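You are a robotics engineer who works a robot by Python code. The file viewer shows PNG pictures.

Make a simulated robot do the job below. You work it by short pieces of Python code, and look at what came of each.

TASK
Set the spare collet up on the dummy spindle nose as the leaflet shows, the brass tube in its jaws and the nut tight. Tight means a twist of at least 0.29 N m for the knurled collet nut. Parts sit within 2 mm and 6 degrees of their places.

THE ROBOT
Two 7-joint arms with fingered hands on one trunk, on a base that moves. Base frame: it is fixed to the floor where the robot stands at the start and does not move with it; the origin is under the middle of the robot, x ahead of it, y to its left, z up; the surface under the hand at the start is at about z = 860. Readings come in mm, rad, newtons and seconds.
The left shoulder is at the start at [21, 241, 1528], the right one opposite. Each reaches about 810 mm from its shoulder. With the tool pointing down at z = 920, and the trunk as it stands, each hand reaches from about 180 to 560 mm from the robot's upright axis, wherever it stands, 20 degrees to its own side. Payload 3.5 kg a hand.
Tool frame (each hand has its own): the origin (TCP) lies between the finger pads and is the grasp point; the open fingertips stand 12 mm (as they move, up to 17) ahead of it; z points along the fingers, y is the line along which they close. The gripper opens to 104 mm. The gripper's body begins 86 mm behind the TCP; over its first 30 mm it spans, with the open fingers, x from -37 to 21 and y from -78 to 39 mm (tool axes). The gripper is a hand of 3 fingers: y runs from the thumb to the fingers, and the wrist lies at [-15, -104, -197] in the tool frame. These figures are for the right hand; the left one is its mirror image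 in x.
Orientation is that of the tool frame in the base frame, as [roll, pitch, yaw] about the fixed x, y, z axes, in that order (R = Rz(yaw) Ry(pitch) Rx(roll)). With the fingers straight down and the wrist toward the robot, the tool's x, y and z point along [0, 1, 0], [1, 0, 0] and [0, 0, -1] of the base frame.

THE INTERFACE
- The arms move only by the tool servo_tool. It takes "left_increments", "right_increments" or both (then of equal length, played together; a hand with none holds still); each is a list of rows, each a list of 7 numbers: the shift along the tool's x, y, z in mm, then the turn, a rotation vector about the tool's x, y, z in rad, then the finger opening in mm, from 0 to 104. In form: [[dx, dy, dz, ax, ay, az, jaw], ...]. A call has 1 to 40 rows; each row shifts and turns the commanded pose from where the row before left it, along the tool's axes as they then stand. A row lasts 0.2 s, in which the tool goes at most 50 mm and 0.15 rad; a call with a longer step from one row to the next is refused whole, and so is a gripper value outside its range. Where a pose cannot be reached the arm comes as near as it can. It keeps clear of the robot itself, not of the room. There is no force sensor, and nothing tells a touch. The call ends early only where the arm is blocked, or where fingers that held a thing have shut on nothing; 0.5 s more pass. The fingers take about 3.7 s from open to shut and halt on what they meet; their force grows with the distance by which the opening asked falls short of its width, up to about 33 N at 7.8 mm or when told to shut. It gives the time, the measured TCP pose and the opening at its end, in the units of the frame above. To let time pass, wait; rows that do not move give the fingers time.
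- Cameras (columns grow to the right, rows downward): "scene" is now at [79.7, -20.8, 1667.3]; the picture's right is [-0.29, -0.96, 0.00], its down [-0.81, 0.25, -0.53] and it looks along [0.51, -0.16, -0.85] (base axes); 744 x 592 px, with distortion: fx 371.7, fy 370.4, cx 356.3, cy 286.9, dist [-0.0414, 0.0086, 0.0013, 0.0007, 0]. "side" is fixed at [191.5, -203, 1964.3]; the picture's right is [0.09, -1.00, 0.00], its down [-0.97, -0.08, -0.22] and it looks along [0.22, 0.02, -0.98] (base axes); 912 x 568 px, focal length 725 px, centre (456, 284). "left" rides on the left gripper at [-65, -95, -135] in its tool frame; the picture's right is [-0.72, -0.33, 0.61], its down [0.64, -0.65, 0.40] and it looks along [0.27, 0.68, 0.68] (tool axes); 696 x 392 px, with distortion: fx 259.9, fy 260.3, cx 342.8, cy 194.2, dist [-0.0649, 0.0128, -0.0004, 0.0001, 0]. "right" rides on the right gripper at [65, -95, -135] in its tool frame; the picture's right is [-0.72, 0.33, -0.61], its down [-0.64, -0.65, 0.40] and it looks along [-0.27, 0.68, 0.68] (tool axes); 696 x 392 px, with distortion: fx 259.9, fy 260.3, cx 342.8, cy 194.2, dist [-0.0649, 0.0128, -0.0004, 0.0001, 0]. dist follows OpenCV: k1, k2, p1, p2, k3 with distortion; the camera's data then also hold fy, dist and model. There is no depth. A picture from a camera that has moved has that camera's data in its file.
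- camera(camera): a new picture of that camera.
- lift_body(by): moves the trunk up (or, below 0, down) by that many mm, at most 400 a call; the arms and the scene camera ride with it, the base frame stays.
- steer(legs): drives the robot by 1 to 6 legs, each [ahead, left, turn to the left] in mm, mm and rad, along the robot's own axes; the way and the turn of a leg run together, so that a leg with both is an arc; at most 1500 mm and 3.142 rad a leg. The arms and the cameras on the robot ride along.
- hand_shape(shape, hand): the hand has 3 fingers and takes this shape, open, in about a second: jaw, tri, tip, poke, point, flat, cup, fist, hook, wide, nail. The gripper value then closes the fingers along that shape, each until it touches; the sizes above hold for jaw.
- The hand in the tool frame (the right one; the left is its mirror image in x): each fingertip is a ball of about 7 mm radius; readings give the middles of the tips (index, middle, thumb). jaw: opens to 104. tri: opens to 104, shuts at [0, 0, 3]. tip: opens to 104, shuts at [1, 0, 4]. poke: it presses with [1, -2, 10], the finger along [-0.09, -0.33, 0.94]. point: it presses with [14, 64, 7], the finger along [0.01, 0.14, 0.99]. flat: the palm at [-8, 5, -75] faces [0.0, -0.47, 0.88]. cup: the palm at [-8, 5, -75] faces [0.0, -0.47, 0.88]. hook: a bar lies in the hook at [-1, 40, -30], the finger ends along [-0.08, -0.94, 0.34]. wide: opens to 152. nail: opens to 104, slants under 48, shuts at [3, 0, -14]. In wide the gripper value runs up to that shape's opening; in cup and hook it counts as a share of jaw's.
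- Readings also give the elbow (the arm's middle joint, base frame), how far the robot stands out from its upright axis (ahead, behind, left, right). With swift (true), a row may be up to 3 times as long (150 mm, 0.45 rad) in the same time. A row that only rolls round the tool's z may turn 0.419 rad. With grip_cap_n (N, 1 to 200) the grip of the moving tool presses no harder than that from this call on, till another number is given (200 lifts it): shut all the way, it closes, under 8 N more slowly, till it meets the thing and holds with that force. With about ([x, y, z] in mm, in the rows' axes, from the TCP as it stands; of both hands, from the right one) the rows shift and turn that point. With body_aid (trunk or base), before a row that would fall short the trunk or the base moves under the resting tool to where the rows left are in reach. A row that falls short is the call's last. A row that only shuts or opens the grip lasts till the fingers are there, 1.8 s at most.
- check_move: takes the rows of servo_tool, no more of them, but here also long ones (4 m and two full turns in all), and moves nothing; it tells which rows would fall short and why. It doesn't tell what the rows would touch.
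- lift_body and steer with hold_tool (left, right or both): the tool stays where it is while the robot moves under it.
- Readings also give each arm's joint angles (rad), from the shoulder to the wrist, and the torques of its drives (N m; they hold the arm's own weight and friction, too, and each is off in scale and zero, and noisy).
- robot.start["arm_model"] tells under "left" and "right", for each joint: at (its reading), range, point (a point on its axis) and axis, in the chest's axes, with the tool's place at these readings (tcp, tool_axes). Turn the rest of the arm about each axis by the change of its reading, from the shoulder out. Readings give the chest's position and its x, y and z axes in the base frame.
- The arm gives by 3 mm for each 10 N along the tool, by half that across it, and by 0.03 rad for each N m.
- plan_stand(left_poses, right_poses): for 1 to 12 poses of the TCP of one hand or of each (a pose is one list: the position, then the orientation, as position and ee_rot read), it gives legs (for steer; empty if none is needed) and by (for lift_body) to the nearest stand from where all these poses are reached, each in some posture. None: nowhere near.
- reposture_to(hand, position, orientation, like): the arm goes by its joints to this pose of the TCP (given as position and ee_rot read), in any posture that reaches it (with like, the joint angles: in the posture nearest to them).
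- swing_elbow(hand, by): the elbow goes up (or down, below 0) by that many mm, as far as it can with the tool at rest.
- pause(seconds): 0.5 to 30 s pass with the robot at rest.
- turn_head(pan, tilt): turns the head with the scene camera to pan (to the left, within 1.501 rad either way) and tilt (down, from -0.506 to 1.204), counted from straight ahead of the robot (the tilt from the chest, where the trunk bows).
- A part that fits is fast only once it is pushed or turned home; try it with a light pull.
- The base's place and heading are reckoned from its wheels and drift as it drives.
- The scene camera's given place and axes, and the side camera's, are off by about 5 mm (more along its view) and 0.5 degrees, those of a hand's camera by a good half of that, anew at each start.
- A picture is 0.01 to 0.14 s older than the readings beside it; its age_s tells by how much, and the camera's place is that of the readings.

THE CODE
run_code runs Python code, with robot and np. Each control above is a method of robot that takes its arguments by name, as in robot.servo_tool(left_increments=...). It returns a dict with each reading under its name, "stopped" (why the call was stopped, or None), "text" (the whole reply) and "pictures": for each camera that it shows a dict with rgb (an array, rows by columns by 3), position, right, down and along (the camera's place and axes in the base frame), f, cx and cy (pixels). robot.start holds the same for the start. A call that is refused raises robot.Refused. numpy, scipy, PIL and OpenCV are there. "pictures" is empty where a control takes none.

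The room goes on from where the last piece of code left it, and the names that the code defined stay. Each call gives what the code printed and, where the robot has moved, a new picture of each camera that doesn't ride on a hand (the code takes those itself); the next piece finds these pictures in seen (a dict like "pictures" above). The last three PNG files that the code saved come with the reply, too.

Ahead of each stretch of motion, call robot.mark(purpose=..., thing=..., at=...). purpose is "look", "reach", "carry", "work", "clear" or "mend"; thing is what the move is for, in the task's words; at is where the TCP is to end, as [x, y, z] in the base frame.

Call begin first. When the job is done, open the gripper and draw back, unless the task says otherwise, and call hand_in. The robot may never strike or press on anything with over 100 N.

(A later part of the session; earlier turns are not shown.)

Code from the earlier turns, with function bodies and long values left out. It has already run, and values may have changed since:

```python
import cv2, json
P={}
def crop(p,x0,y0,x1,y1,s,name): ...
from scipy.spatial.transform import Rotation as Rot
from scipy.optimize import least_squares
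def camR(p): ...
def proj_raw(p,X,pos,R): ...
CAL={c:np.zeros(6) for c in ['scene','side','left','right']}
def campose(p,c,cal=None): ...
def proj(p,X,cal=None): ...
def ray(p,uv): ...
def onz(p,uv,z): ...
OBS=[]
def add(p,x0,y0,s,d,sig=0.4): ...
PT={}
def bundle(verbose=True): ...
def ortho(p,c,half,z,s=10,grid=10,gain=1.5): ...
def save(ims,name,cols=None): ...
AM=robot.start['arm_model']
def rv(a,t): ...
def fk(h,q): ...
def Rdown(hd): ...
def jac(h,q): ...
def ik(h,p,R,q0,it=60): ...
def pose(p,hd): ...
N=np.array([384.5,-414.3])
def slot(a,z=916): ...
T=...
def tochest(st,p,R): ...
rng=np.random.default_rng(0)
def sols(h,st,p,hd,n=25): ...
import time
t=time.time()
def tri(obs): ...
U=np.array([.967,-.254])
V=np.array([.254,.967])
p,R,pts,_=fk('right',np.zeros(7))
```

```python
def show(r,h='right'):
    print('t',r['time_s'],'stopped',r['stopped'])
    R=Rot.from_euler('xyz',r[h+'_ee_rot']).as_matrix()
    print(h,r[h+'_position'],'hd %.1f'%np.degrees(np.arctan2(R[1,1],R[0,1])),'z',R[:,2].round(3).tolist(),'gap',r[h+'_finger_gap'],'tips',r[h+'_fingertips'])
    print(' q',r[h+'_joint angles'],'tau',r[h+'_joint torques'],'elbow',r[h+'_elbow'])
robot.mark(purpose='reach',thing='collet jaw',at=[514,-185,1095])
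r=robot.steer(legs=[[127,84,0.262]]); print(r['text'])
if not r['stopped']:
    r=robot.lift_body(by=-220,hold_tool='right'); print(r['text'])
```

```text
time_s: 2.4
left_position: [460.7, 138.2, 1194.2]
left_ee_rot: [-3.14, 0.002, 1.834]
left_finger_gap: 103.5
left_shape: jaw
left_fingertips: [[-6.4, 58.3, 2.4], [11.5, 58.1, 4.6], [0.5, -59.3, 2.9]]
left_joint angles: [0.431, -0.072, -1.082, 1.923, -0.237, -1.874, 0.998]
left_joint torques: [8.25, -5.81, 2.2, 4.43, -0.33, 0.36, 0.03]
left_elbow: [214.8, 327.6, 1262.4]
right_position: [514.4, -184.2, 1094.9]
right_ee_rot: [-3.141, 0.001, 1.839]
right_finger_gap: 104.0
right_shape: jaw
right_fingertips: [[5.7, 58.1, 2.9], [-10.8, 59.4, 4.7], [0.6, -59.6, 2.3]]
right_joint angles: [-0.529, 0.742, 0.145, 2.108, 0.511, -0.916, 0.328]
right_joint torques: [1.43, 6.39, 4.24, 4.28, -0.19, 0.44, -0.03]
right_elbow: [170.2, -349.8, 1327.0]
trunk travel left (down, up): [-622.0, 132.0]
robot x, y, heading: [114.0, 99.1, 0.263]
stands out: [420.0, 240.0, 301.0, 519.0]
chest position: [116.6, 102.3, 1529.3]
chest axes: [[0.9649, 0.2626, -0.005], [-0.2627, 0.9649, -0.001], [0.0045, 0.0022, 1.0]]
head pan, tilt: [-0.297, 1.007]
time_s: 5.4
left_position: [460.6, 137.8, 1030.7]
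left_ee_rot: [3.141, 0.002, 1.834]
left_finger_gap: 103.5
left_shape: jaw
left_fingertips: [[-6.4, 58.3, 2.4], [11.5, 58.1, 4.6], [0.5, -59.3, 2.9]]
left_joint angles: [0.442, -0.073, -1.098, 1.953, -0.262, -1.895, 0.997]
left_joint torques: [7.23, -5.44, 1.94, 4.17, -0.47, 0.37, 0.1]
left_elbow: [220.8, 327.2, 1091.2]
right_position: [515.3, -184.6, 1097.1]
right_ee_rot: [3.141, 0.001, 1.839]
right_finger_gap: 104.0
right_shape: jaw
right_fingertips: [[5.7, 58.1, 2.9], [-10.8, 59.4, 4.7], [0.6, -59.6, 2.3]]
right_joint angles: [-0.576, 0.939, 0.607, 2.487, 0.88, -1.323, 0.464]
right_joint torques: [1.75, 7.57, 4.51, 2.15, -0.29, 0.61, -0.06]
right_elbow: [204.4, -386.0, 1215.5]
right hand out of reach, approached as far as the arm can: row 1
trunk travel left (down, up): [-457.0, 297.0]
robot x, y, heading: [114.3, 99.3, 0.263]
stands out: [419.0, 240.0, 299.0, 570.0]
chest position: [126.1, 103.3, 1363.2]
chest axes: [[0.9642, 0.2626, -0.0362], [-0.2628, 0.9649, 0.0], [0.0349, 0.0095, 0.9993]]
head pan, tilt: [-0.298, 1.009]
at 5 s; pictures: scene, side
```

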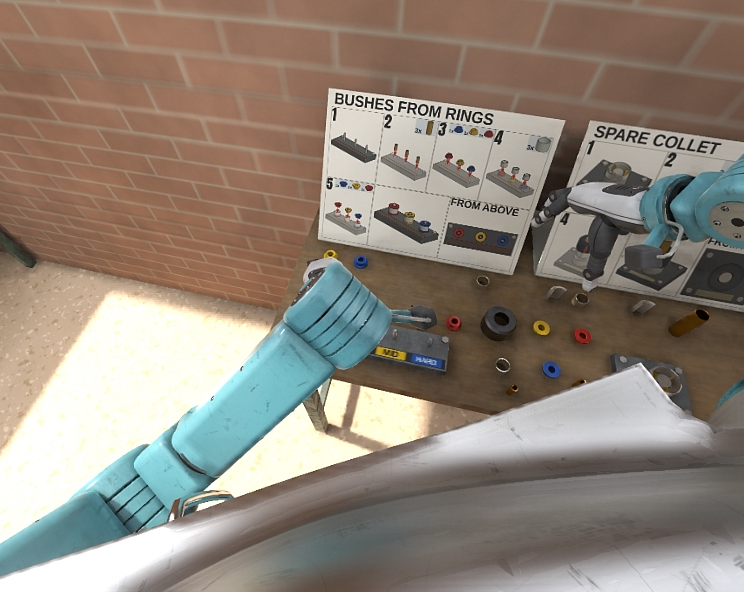

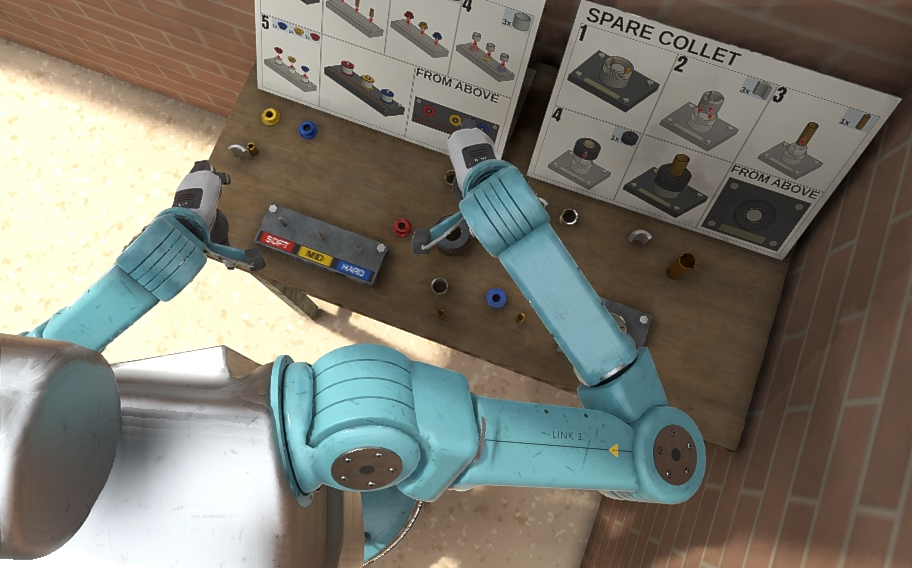

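```python
PICS=[]
def snap(cs=('right',)):
    global last
    o={}
    for c in cs:
        last=robot.camera(camera=c); p=last['pictures'][c]; p['name']=c; p['read']={k:v for k,v in last.items() if k not in('pictures','text')}; p['id']=len(PICS); PICS.append(p); o[c]=p
    return o
P1=snap(['scene','side','left','right'])
for c in P1: print(c,P1[c]['position'],P1[c]['along'])
crop(P1['right'],0,0,696,392,2,'a.png'); crop(P1['left'],0,0,696,392,2,'b.png'); crop(P1['scene'],430,240,730,420,5,'c.png')
```

```text
scene [ 211.6  104.9 1502.2] [ 0.53 -0.02 -0.85]
side [ 191.5 -203.  1964.3] [ 0.22  0.02 -0.98]
left [ 384.8   48.7 1166.4] [ 0.59  0.44 -0.68]
right [ 405.5 -146.2 1232.8] [ 0.73 -0.08 -0.68]
at 5 s; pictures: a.png, b.png, c.png
```

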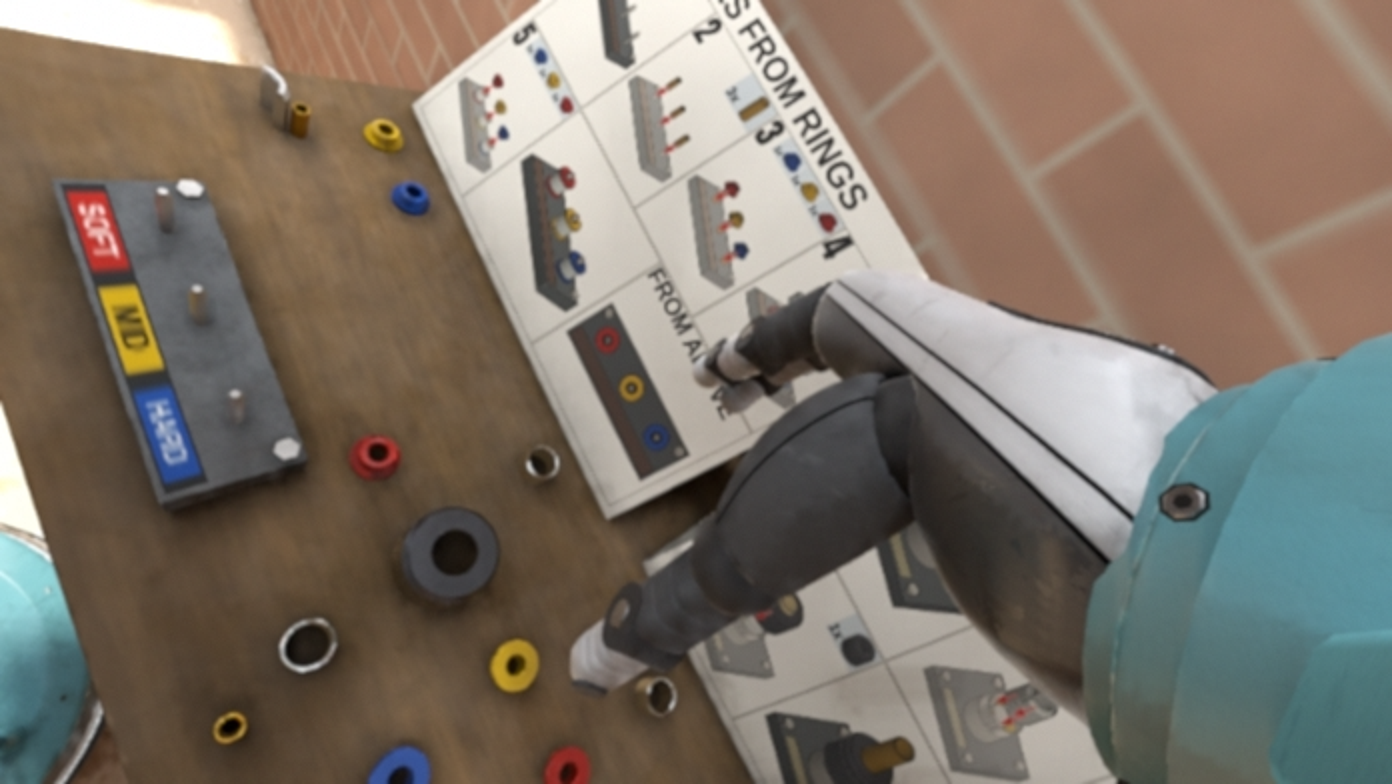

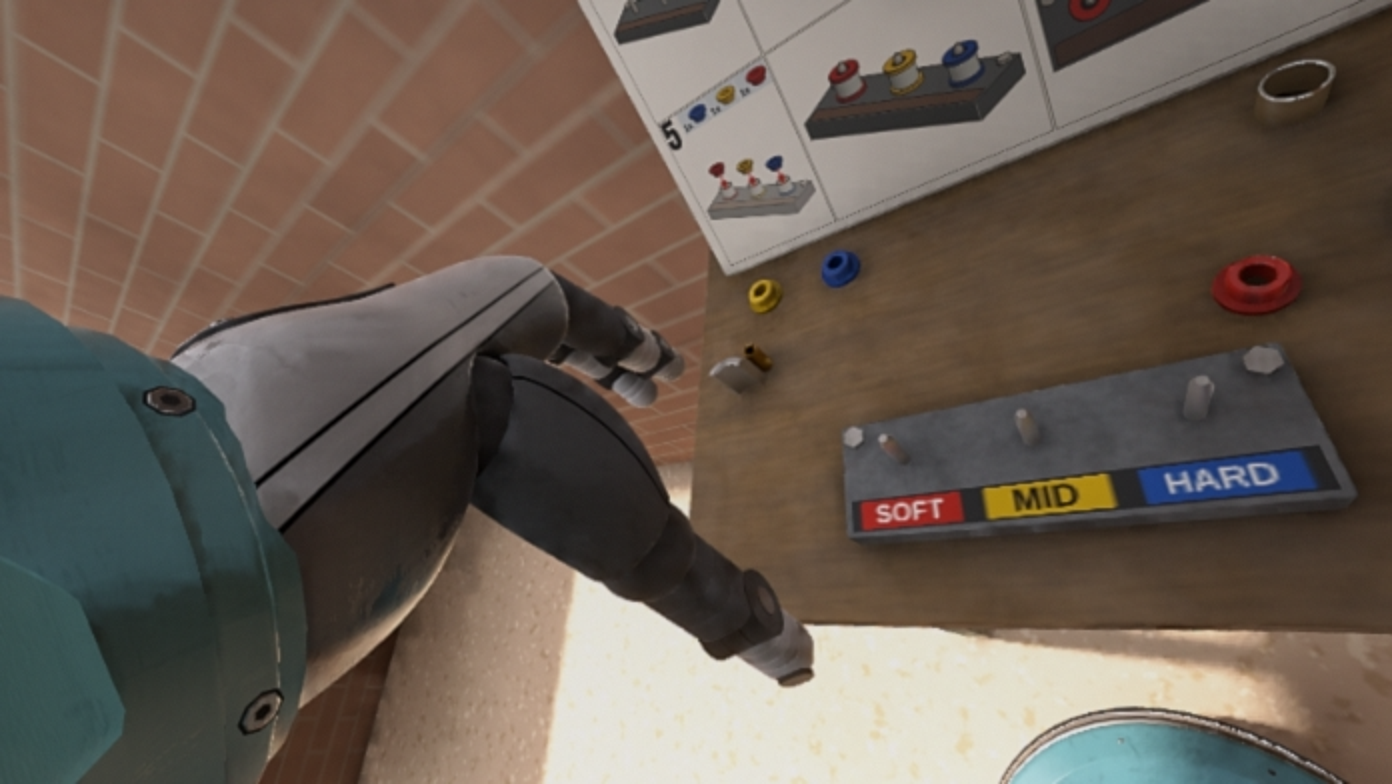

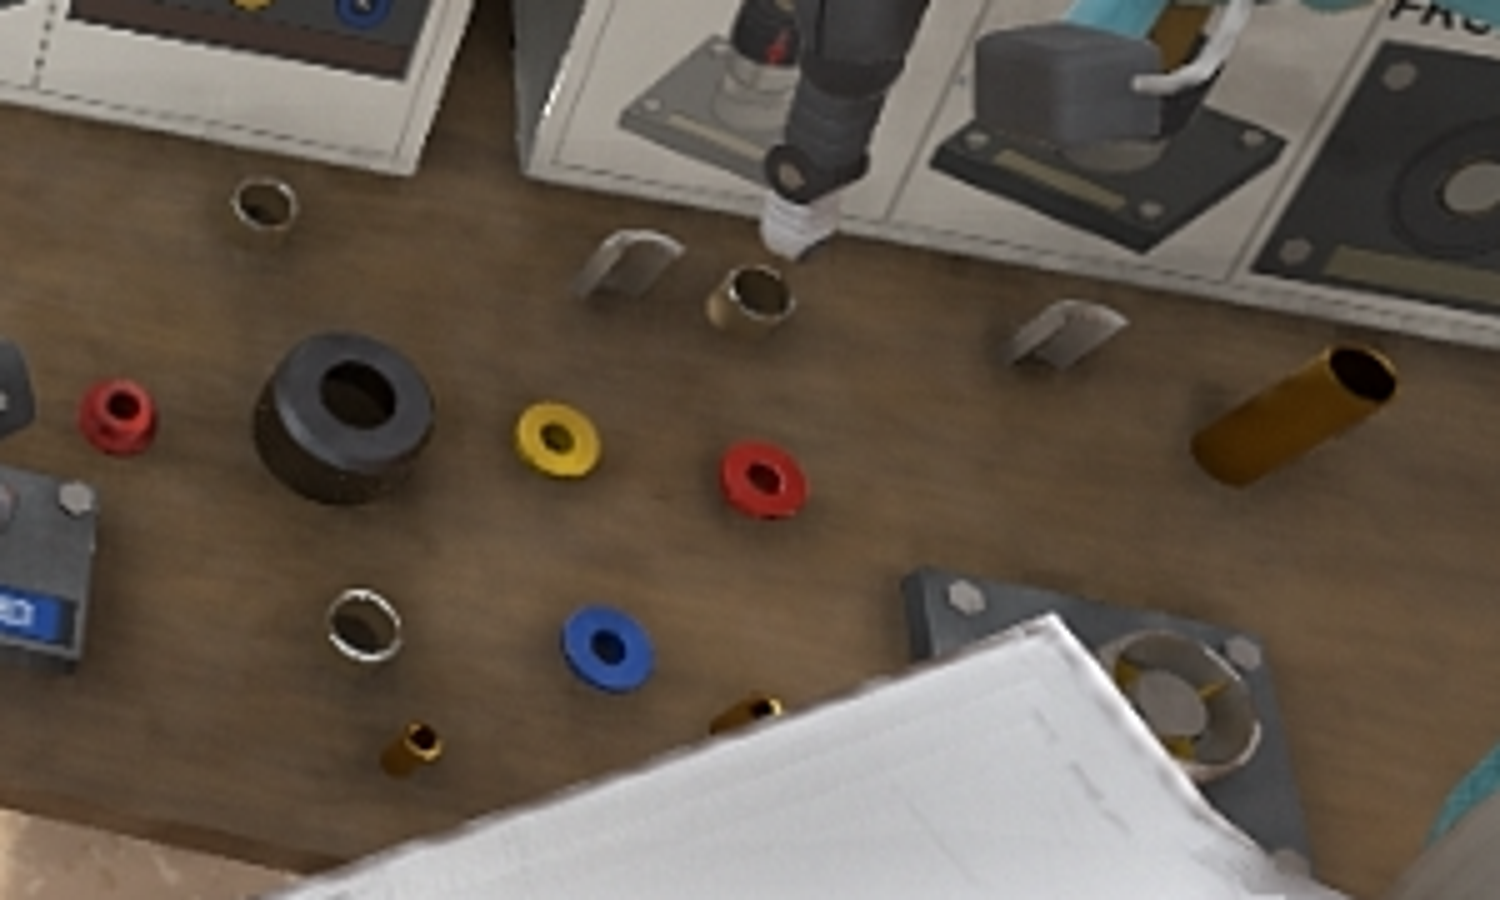

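```python
for i,c in enumerate(P): P[c]['old']=(c!='side'); P[c]['id']=-1-i
add(P1['right'],0,0,2,dict(yel=(514,665),red=(567,771),nut=(453,553),s1=(659,695),s2=(543,462),s3=(307,645),b2=(230,727),red2=(377,452),G1=(190,188),G2=(287,448),yel2=(385,127),blu2=(412,191),b3=(301,108),L1=(411,104),L2=(609,519)),0.5)
add(P1['left'],0,0,2,dict(s2=(1297,79),red2=(1259,269),G1=(853,437),G2=(1264,359),yel2=(761,291),blu2=(838,261),b3=(751,351),L1=(728,275)),0.5)
add(P1['scene'],430,240,5,dict(yel=(558,438),red=(765,479),blu=(608,647),nut=(357,394),s1=(760,292),s2=(265,203),s3=(364,625),b2=(423,740),red2=(123,403),G2=(77,496),tube=(1362,373),BL=(966,595),BR=(1243,653),boss=(1172,702),L2=(414,176)))
add(P['side'],400,160,5,dict(s3=(197,627),b2=(205,767),red2=(10,332),L2=(488,62)))
add(P['side'],210,95,10,dict(yel2=(594,192),blu2=(969,326),b3=(410,509)))
add(P['scene'],195,260,14,dict(yel2=(461,217),blu2=(821,207),b3=(388,475)))
OLD=np.zeros(3); DP={}
def campose(p,c,cal=None,old=None,dp=None):
    cal=CAL[c] if cal is None else cal; old=OLD if old is None else old
    dp=DP.get(p['id'],np.zeros(6)) if dp is None else dp
    if 'R0' not in p: p['R0']=camR(p)
    R=p['R0']; pos=p['position']+R@(cal[:3]+dp[:3]); R=R@cv2.Rodrigues(cal[3:]+dp[3:])[0]
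    if p.get('old'):
        Q=rv([0,0,1],old[2]); pos=Q@pos+[old[0],old[1],0]; R=Q@R
    return pos,R
def toolpose(r,h='right'):
    return np.array(r[h+'_position']),Rot.from_euler('xyz',r[h+'_ee_rot']).as_matrix()
SAMEZ=[['yel','red','blu','red2','yel2','blu2'],['s1','s2','s3'],['b1','b2','b3'],['BL','BR','FL','FR'],['G1','G2']]
def bundle(verbose=True):
    names=sorted({o[1] for o in OBS}); cams=list(CAL)
    pics={}
    for p,n,uv,s in OBS: pics.setdefault(p['id'],[p,[],[],[]]); e=pics[p['id']]; e[1].append(names.index(n)); e[2].append(uv); e[3].append(s)
    ids=list(pics)
    for n in names:
        if n not in PT:
            o=[o for o in OBS if o[1]==n][0]; PT[n]=onz(o[0],o[2],880)
    x0=np.concatenate([CAL[c] for c in cams]+[OLD]+[PT[n] for n in names]+[DP.get(i,np.zeros(6)) for i in ids])
    sg={'scene':[4,4,6,.008,.008,.008],'side':[5,5,6,.008,.008,.01],'left':[2,2,3,.005,.005,.005],'right':[2,2,3,.005,.005,.005]}
    o2=27+3*len(names)
    def f(x):
        X=x[27:o2].reshape(-1,3); r=[]
        for k,i in enumerate(ids):
            p,js,uv,s=pics[i]; ci=cams.index(p['name'])
            r.append(((proj_raw(p,X[js],*campose(p,p['name'],x[6*ci:6*ci+6],x[24:27],x[o2+6*k:o2+6*k+6]))-np.array(uv))/np.array(s)[:,None]).ravel())
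        r+=[x[6*i:6*i+6]/sg[c] for i,c in enumerate(cams)]+[x[24:27]/[3,3,.006],(x[o2:].reshape(-1,6)/[.3,.3,.3,.001,.001,.001]).ravel()]
        for g in SAMEZ:
            z=X[[names.index(n) for n in g],2]; r.append((z-z.mean())/.2)
        return np.concatenate(r)
    s=least_squares(f,x0,x_scale='jac',loss='soft_l1',f_scale=2)
    for i,c in enumerate(cams): CAL[c]=s.x[6*i:6*i+6]
    OLD[:]=s.x[24:27]
    for k,i in enumerate(ids): DP[i]=s.x[o2+6*k:o2+6*k+6]
    cov=np.sqrt(np.diag(np.linalg.inv(s.jac.T@s.jac)))
    for j,n in enumerate(names): PT[n]=s.x[27+3*j:30+3*j]
    print('rms',np.sqrt(np.mean(s.fun[:2*len(OBS)]**2)),'max',abs(s.fun).max(),'old',OLD[:2],np.degrees(OLD[2]))
    for i,c in enumerate(cams): print(c,CAL[c][:3],np.degrees(CAL[c][3:]),cov[6*i:6*i+3])
    for j,n in enumerate(names):
        if verbose is True or (verbose and n in verbose): print(n,PT[n],cov[27+3*j:30+3*j])
bundle()
def orth_jaw(pp,c,z,name,half=25):
    save([ortho(p,c,half,z,s=9,gain=1.3) for p in pp],name,3)
orth_jaw([P['side'],P['scene'],P['left'],P['right'],P1['scene']],(578,-298),888,'a.png')
```

```text
rms 0.6097477331907338 max 3.3694736779075924 old [1.83 0.94] 0.32155371129126836
scene [-3.13  2.59  1.61] [ 0.07 -0.14 -0.04] [2.01 2.74 2.51]
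side [-1.03  0.31  3.46] [ 0.29 -0.02 -0.68] [3.84 4.12 3.89]
left [ 0.18  0.9  -0.31] [ 0.09  0.22 -0.1 ] [1.56 1.65 2.1 ]
right [ 2.06 -0.25 -0.  ] [-0.31  0.04 -0.03] [1.77 1.56 2.03]
BL [ 437.81 -376.04  876.01] [2.43 2.39 3.09]
BR [ 413.3  -468.97  875.99] [2.57 2.81 3.1 ]
FL [ 364.17 -356.28  876.01] [2.25 2.28 3.1 ]
FR [ 338.96 -449.5   876.  ] [2.43 2.7  3.1 ]
G1 [532.95 118.5  880.69] [2.42 2.08 2.96]
G2 [485.26 -59.02 880.74] [2.18 1.7  2.95]
L1 [739.56 177.72 865.92] [4.2  3.01 3.82]
L2 [ 633.24 -227.83  864.51] [2.97 2.14 3.62]
b1 [ 397.14 -281.49  883.61] [2.2  2.05 2.83]
b2 [ 391.31 -161.91  883.59] [2.04 1.78 2.83]
b3 [631.45 167.56 883.59] [2.83 2.31 2.83]
blu [ 425.45 -242.53  871.15] [2.16 1.97 2.81]
blu2 [676.54  86.57 871.21] [2.93 2.12 2.81]
boss [ 388.02 -412.45  901.21] [2.41 2.59 3.2 ]
nut [ 516.54 -166.07  893.81] [2.29 1.84 2.85]
red [ 488.47 -321.81  871.17] [2.4  2.22 2.81]
red2 [527.05 -85.8  871.24] [2.3  1.75 2.81]
s1 [ 566.24 -346.01  875.67] [2.63 2.37 2.81]
s2 [ 613.36 -157.7   875.65] [2.6  1.95 2.8 ]
s3 [ 434.68 -154.59  875.7 ] [2.09 1.78 2.81]
tube [ 496.63 -517.76  927.34] [2.76 3.1  3.17]
yel [ 507.53 -248.4   871.18] [2.36 2.02 2.81]
yel2 [694.01 151.15 871.19] [3.04 2.32 2.81]
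at 5 s; pictures: a.png
```

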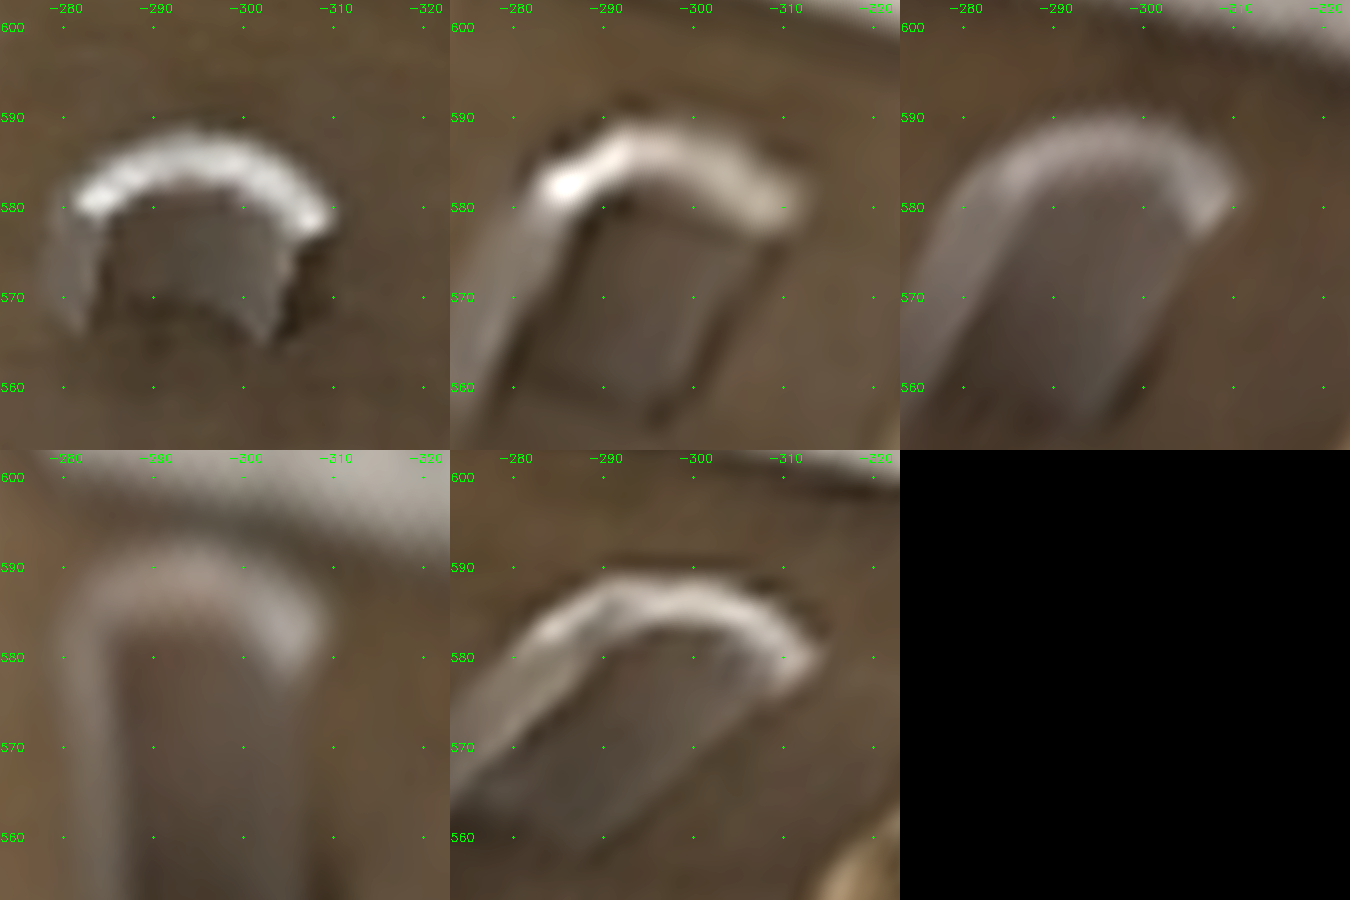

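```python
from scipy.spatial.transform import Slerp
from scipy.interpolate import CubicSpline, PchipInterpolator
def rows_from(p0,R0,poses,jaws):
    rows=[]; p,R=p0,R0
    for (q,Q),j in zip(poses,jaws):
        rows.append([float(v) for v in np.r_[R.T@(q-p),Rot.from_matrix(R.T@Q).as_rotvec(),j]]); p,R=q,Q
    return rows
def ease(n): 
    t=np.arange(1,n+1)/n; return .3*t+.7*(1-np.cos(np.pi*t))/2
def line(h,p1,R1,jaw,n,j0=None):
    p0,R0=toolpose(last,h); s=ease(n); w=Rot.from_matrix(R0.T@R1).as_rotvec()
    poses=[(p0+(np.array(p1)-p0)*t,R0@Rot.from_rotvec(w*t).as_matrix()) for t in s]
    return rows_from(p0,R0,poses,[jaw]*n if j0 is None else np.linspace(j0,jaw,n+1)[1:])
rr=line('right',[584,-294,925],Rdown(-5),22,15)
ll=line('left',[350,400,1030],Rdown(15),104,15)
c=robot.check_move(right_increments=rr,left_increments=ll); print(c['text'])
```

```text
Traceback (most recent call last):
  File "code12", line 15, in <module>
    rr=line('right',[584,-294,925],Rdown(-5),22,15)
  File "code12", line 12, in line
    p0,R0=toolpose(last,h); s=ease(n); w=Rot.from_matrix(R0.T@R1).as_rotvec()
          ~~~~~~~~^^^^^^^^
  File "code11", line 19, in toolpose
    return np.array(r[h+'_position']),Rot.from_euler('xyz',r[h+'_ee_rot']).as_matrix()
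                    ~^^^^^^^^^^^^^^^
KeyError: 'right_position'
at 5 s; pictures: none, as the robot has not moved
```

```python
print(last.keys())
last=r
for p in PICS: p['read']=r
for p in P.values(): p['read']=robot.start
def snap(cs=('right',)):
    o={}
    for c in cs:
        p=robot.camera(camera=c)['pictures'][c]; p['name']=c; p['read']=last; p['id']=len(PICS); PICS.append(p); o[c]=p
    return o
def servo(**k):
    global last
    last=robot.servo_tool(**k); show(last)
    ex=[l for l in last['text'].split('\n') if l.split(':')[0] not in last]
    if ex: print('  !',ex)
    return last
rr=line('right',[584,-294,925],Rdown(-5),22,15)
ll=line('left',[350,400,1030],Rdown(15),104,15)
c=robot.check_move(right_increments=rr,left_increments=ll); print(c)
```

```text
dict_keys(['stopped', 'text', 'taken', 'pictures'])
{'stopped': None, 'text': 'left hand would fall short: row 11, 12, 13, 14, 15 (row 11: joint 4 at its end (1 is at the shoulder); short by 23.0 mm and 0.0 rad; the last pose is in reach with the trunk moved by 50.0 mm; with body_aid the robot looks for a place from which the rows are in reach)\nleft fingertips at the last pose, as now bent (base frame): [[405.0, 408.0, 1028.0], [402.0, 424.0, 1027.0], [291.0, 383.0, 1029.0]]\nright fingertips at the last pose, as now bent (base frame): [[641.0, -293.0, 921.0], [641.0, -310.0, 920.0], [524.0, -289.0, 922.0]]', 'left hand would fall short': 'row 11, 12, 13, 14, 15 (row 11: joint 4 at its end (1 is at the shoulder); short by 23.0 mm and 0.0 rad; the last pose is in reach with the trunk moved by 50.0 mm; with body_aid the robot looks for a place from which the rows are in reach)', 'left fingertips at the last pose, as now bent (base frame)': [[405.0, 408.0, 1028.0], [402.0, 424.0, 1027.0], [291.0, 383.0, 1029.0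]], 'right fingertips at the last pose, as now bent (base frame)': [[641.0, -293.0, 921.0], [641.0, -310.0, 920.0], [524.0, -289.0, 922.0]], 'pictures': {}}
at 5 s; pictures: scene, side
```

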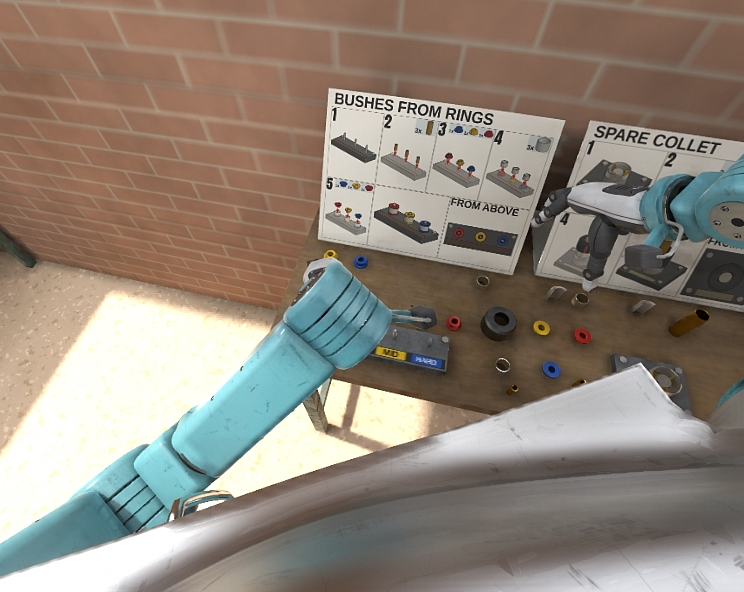

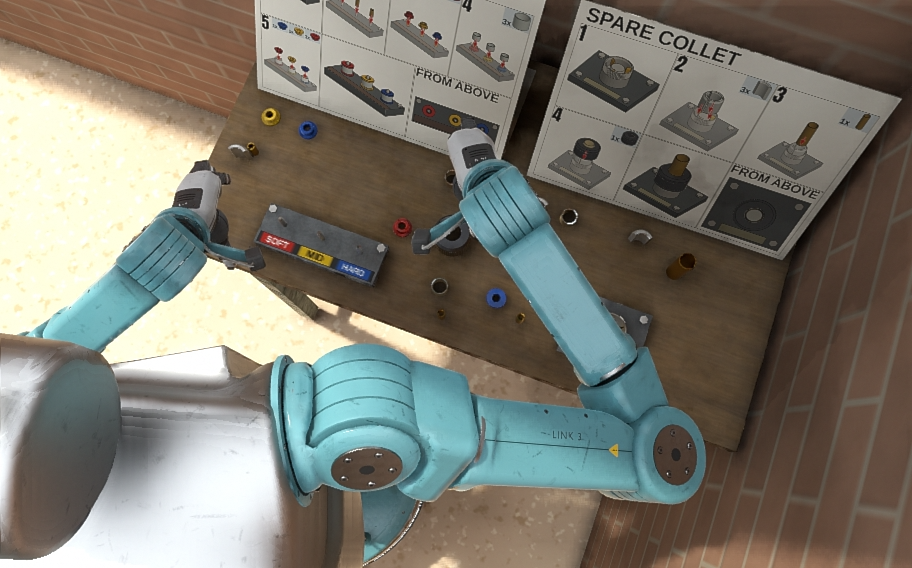

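```python
ll=line('left',[430,450,1020],Rdown(15),104,15)
c=robot.check_move(right_increments=rr,left_increments=ll); print(c['text'])
if 'short' not in c['text']:
    robot.mark(purpose='reach',thing='collet jaw',at=[584,-294,890])
    servo(right_increments=rr,left_increments=ll)
    P2=snap(['right','scene','side'])
    crop(P2['right'],0,0,696,392,2,'a.png'); crop(P2['right'],250,170,400,300,9,'b.png'); crop(P2['scene'],510,220,630,330,10,'c.png')
```

```text
every row is in reach
left fingertips at the last pose, as now bent (base frame): [[485.0, 458.0, 1017.0], [482.0, 475.0, 1016.0], [371.0, 433.0, 1018.0]]
right fingertips at the last pose, as now bent (base frame): [[641.0, -293.0, 921.0], [641.0, -310.0, 920.0], [524.0, -289.0, 922.0]]
t 8.8 stopped None
right [584.0, -294.0, 922.9] hd -4.7 z [-0.002, 0.005, -1.0] gap 22.4 tips [[5.8, 17.9, 3.8], [-10.6, 18.8, 3.9], [0.3, -19.1, 2.8]]
 q [-0.387, 0.756, 0.284, 1.815, 0.564, -0.913, 0.401] tau [2.7, 9.09, 4.86, 3.65, -0.23, 0.62, -0.08] elbow [205.6, -345.9, 1154.6]
at 9 s; pictures: scene, side, a.png, b.png, c.png
```

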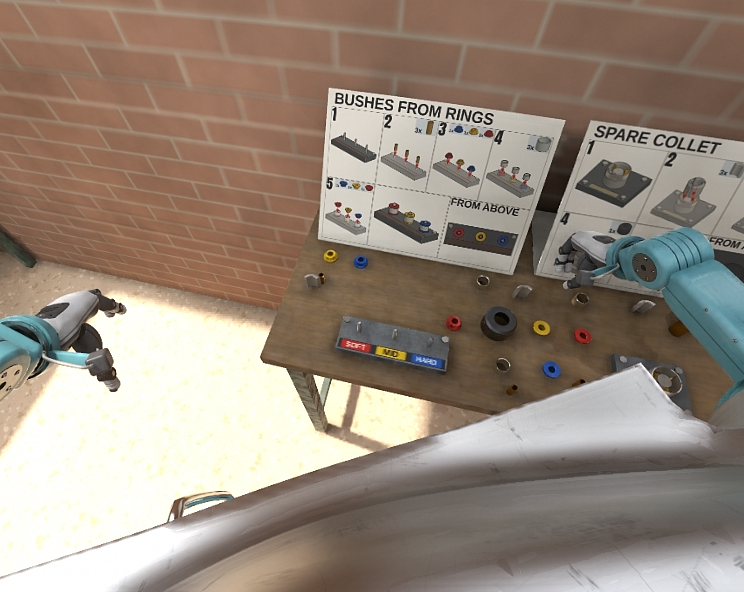

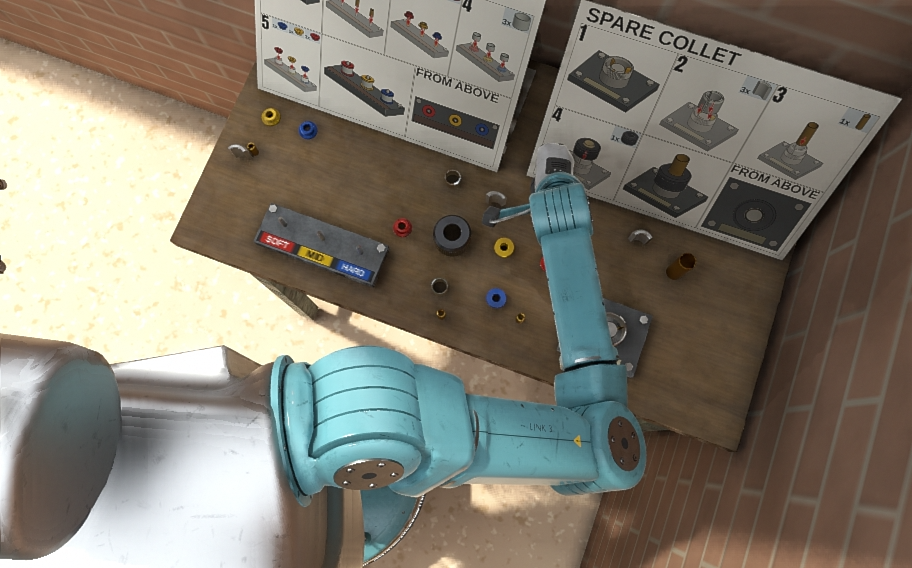

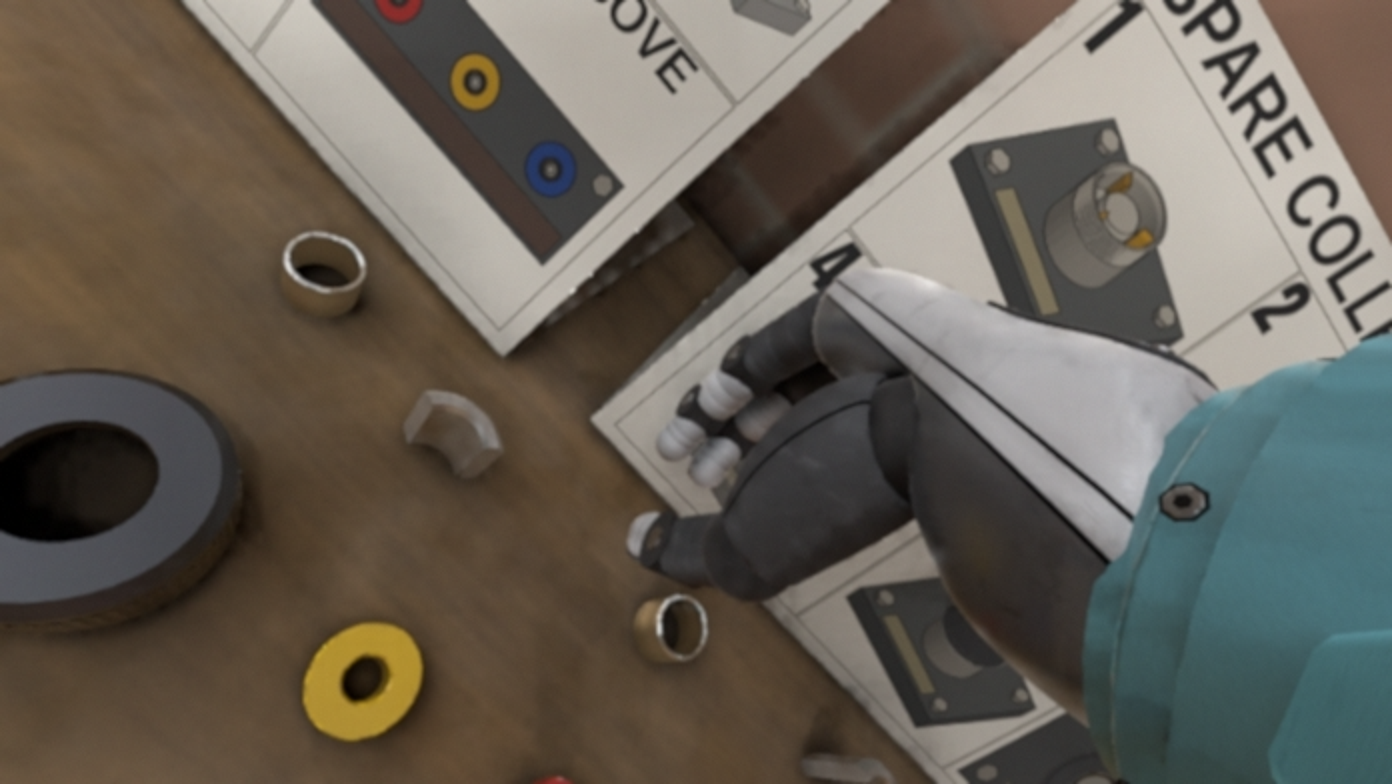

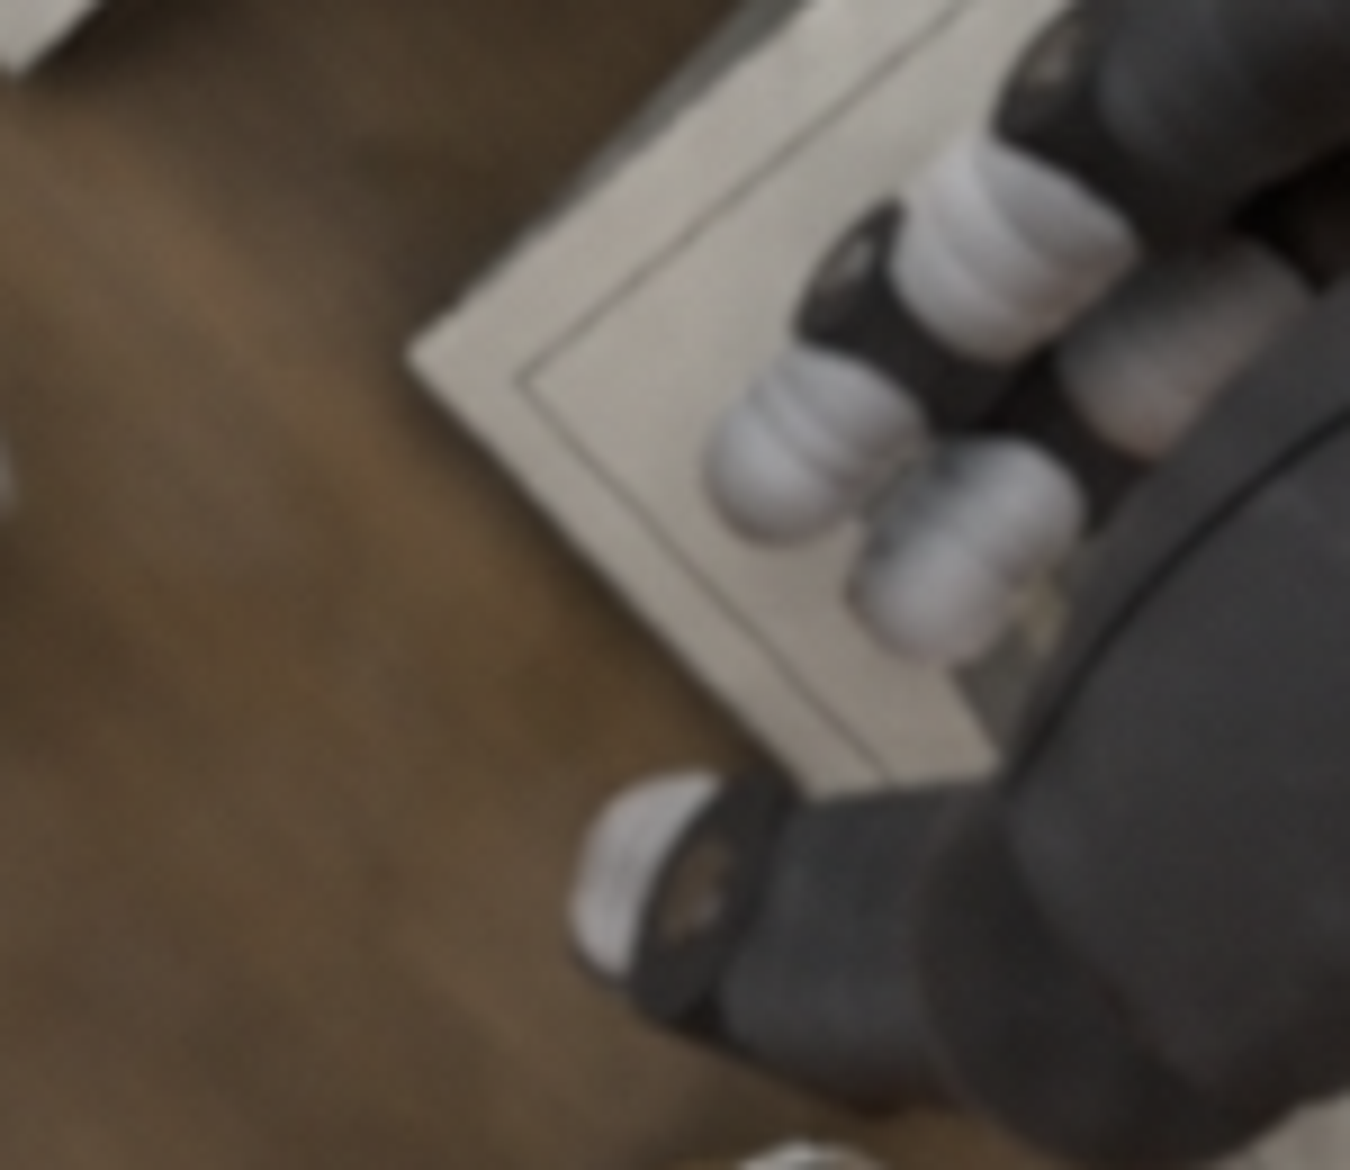

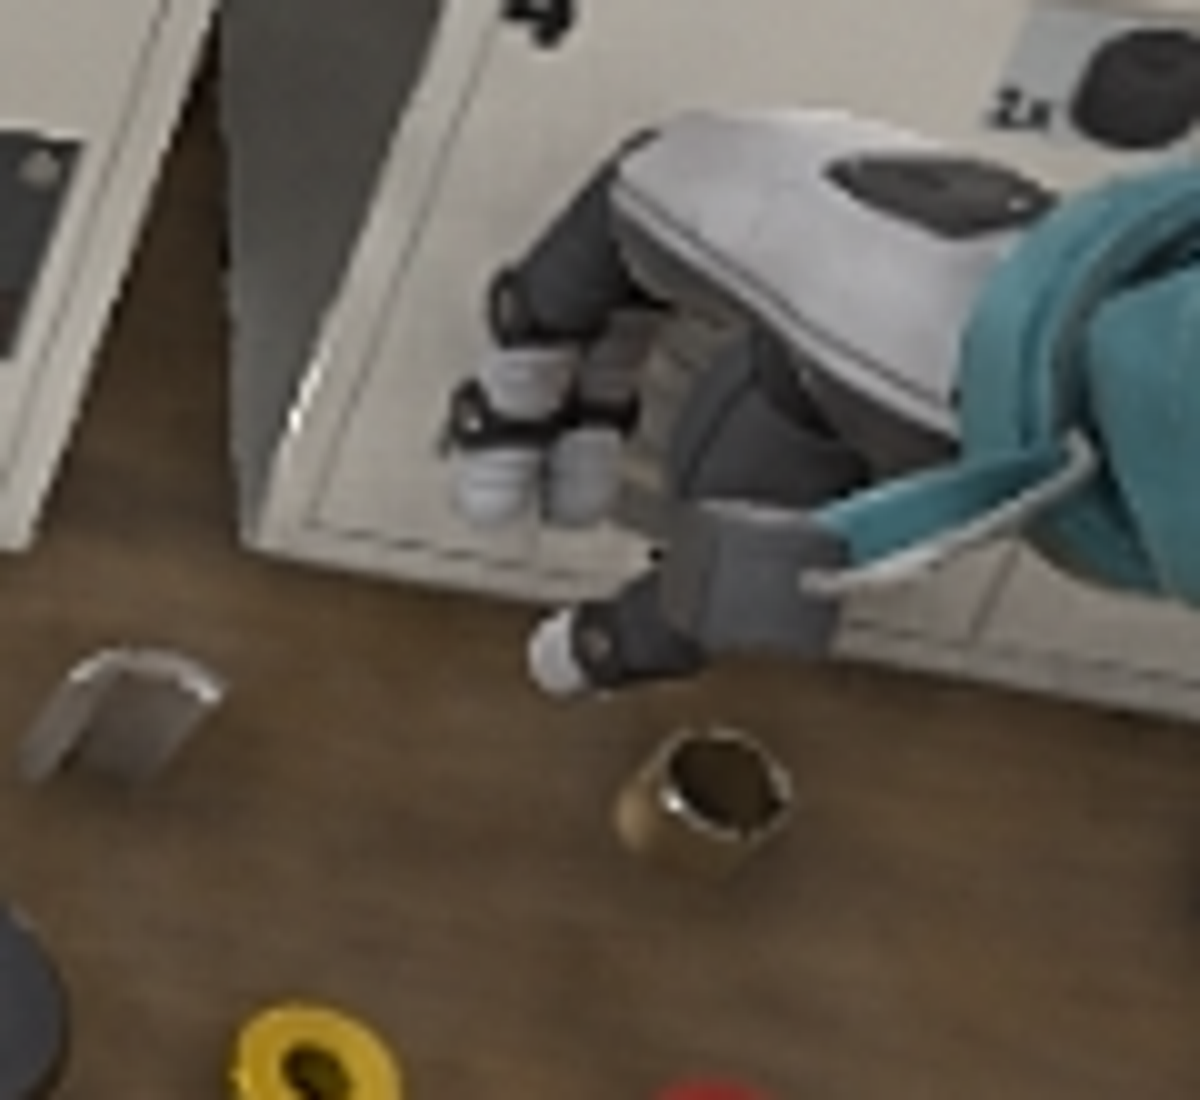

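```python
add(P2['right'],0,0,2,dict(yel=(365,677),s1=(683,628),s2=(324,261),L2=(505,356)),0.6)
add(P2['right'],250,170,9,dict(L3=(403,354),L4=(517,380)))
add(P2['scene'],510,220,10,dict(L3=(243,545),L4=(307,524),s1=(726,784)))
add(P['side'],400,160,5,dict(L3=(634,79),L4=(669,68)))
add(P['left'],430,0,6,dict(L3=(260,714),L4=(274,677)))
add(P['right'],170,70,5,dict(L3=(572,264),L2=(485,182)))
bundle(['boss','yel','s1','L3','tube','nut'])
def tips(r,h='right'):
    p,R=toolpose(r,h); return p+np.array(r[h+'_fingertips'])@R.T
print((proj(P2['right'],tips(last))+.5-[250,170])*9)
print((proj(P2['scene'],tips(last))+.5-[510,220])*10)
crop(P2['right'],190,180,270,255,14,'a.png')
orth_jaw([P2['side'],P2['scene'],P2['right']],(585,-228),891,'b.png')
d=np.abs(P2['side']['rgb'].astype(int)-P['side']['rgb']).sum(2); save(np.clip(d*2,0,255).astype(np.uint8)[60:420,160:800],'c.png')
```

```text
rms 0.6226656695535054 max 3.2715447907772273 old [2.21 1.47] 0.32859753894660665
scene [-3.6   2.22  2.53] [-0.07 -0.01  0.06] [1.92 2.64 2.29]
side [-2.42  0.85  6.71] [ 0.2  -0.01 -0.54] [3.78 4.   3.18]
left [ 0.2   1.81 -2.49] [0.16 0.26 0.04] [1.55 1.6  2.01]
right [ 0.91 -0.22 -2.27] [-0.4   0.01  0.06] [1.55 1.38 1.82]
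L3 [ 628.78 -273.86  864.83] [2.08 1.6  2.72]
boss [ 384.48 -409.7   904.9 ] [1.67 1.73 2.75]
nut [ 512.96 -165.4   896.91] [1.72 1.39 2.48]
s1 [ 561.35 -344.34  879.26] [1.76 1.56 2.28]
tube [ 492.17 -514.72  930.58] [1.9  2.05 2.75]
yel [ 503.92 -247.19  874.36] [1.6  1.38 2.34]
[[749.16 465.6 ]
 [894.86 577.52]
 [631.68 883.71]]
[[479.25 501.43]
 [562.47 501.91]
 [558.38 661.83]]
at 9 s; pictures: a.png, b.png, c.png
```

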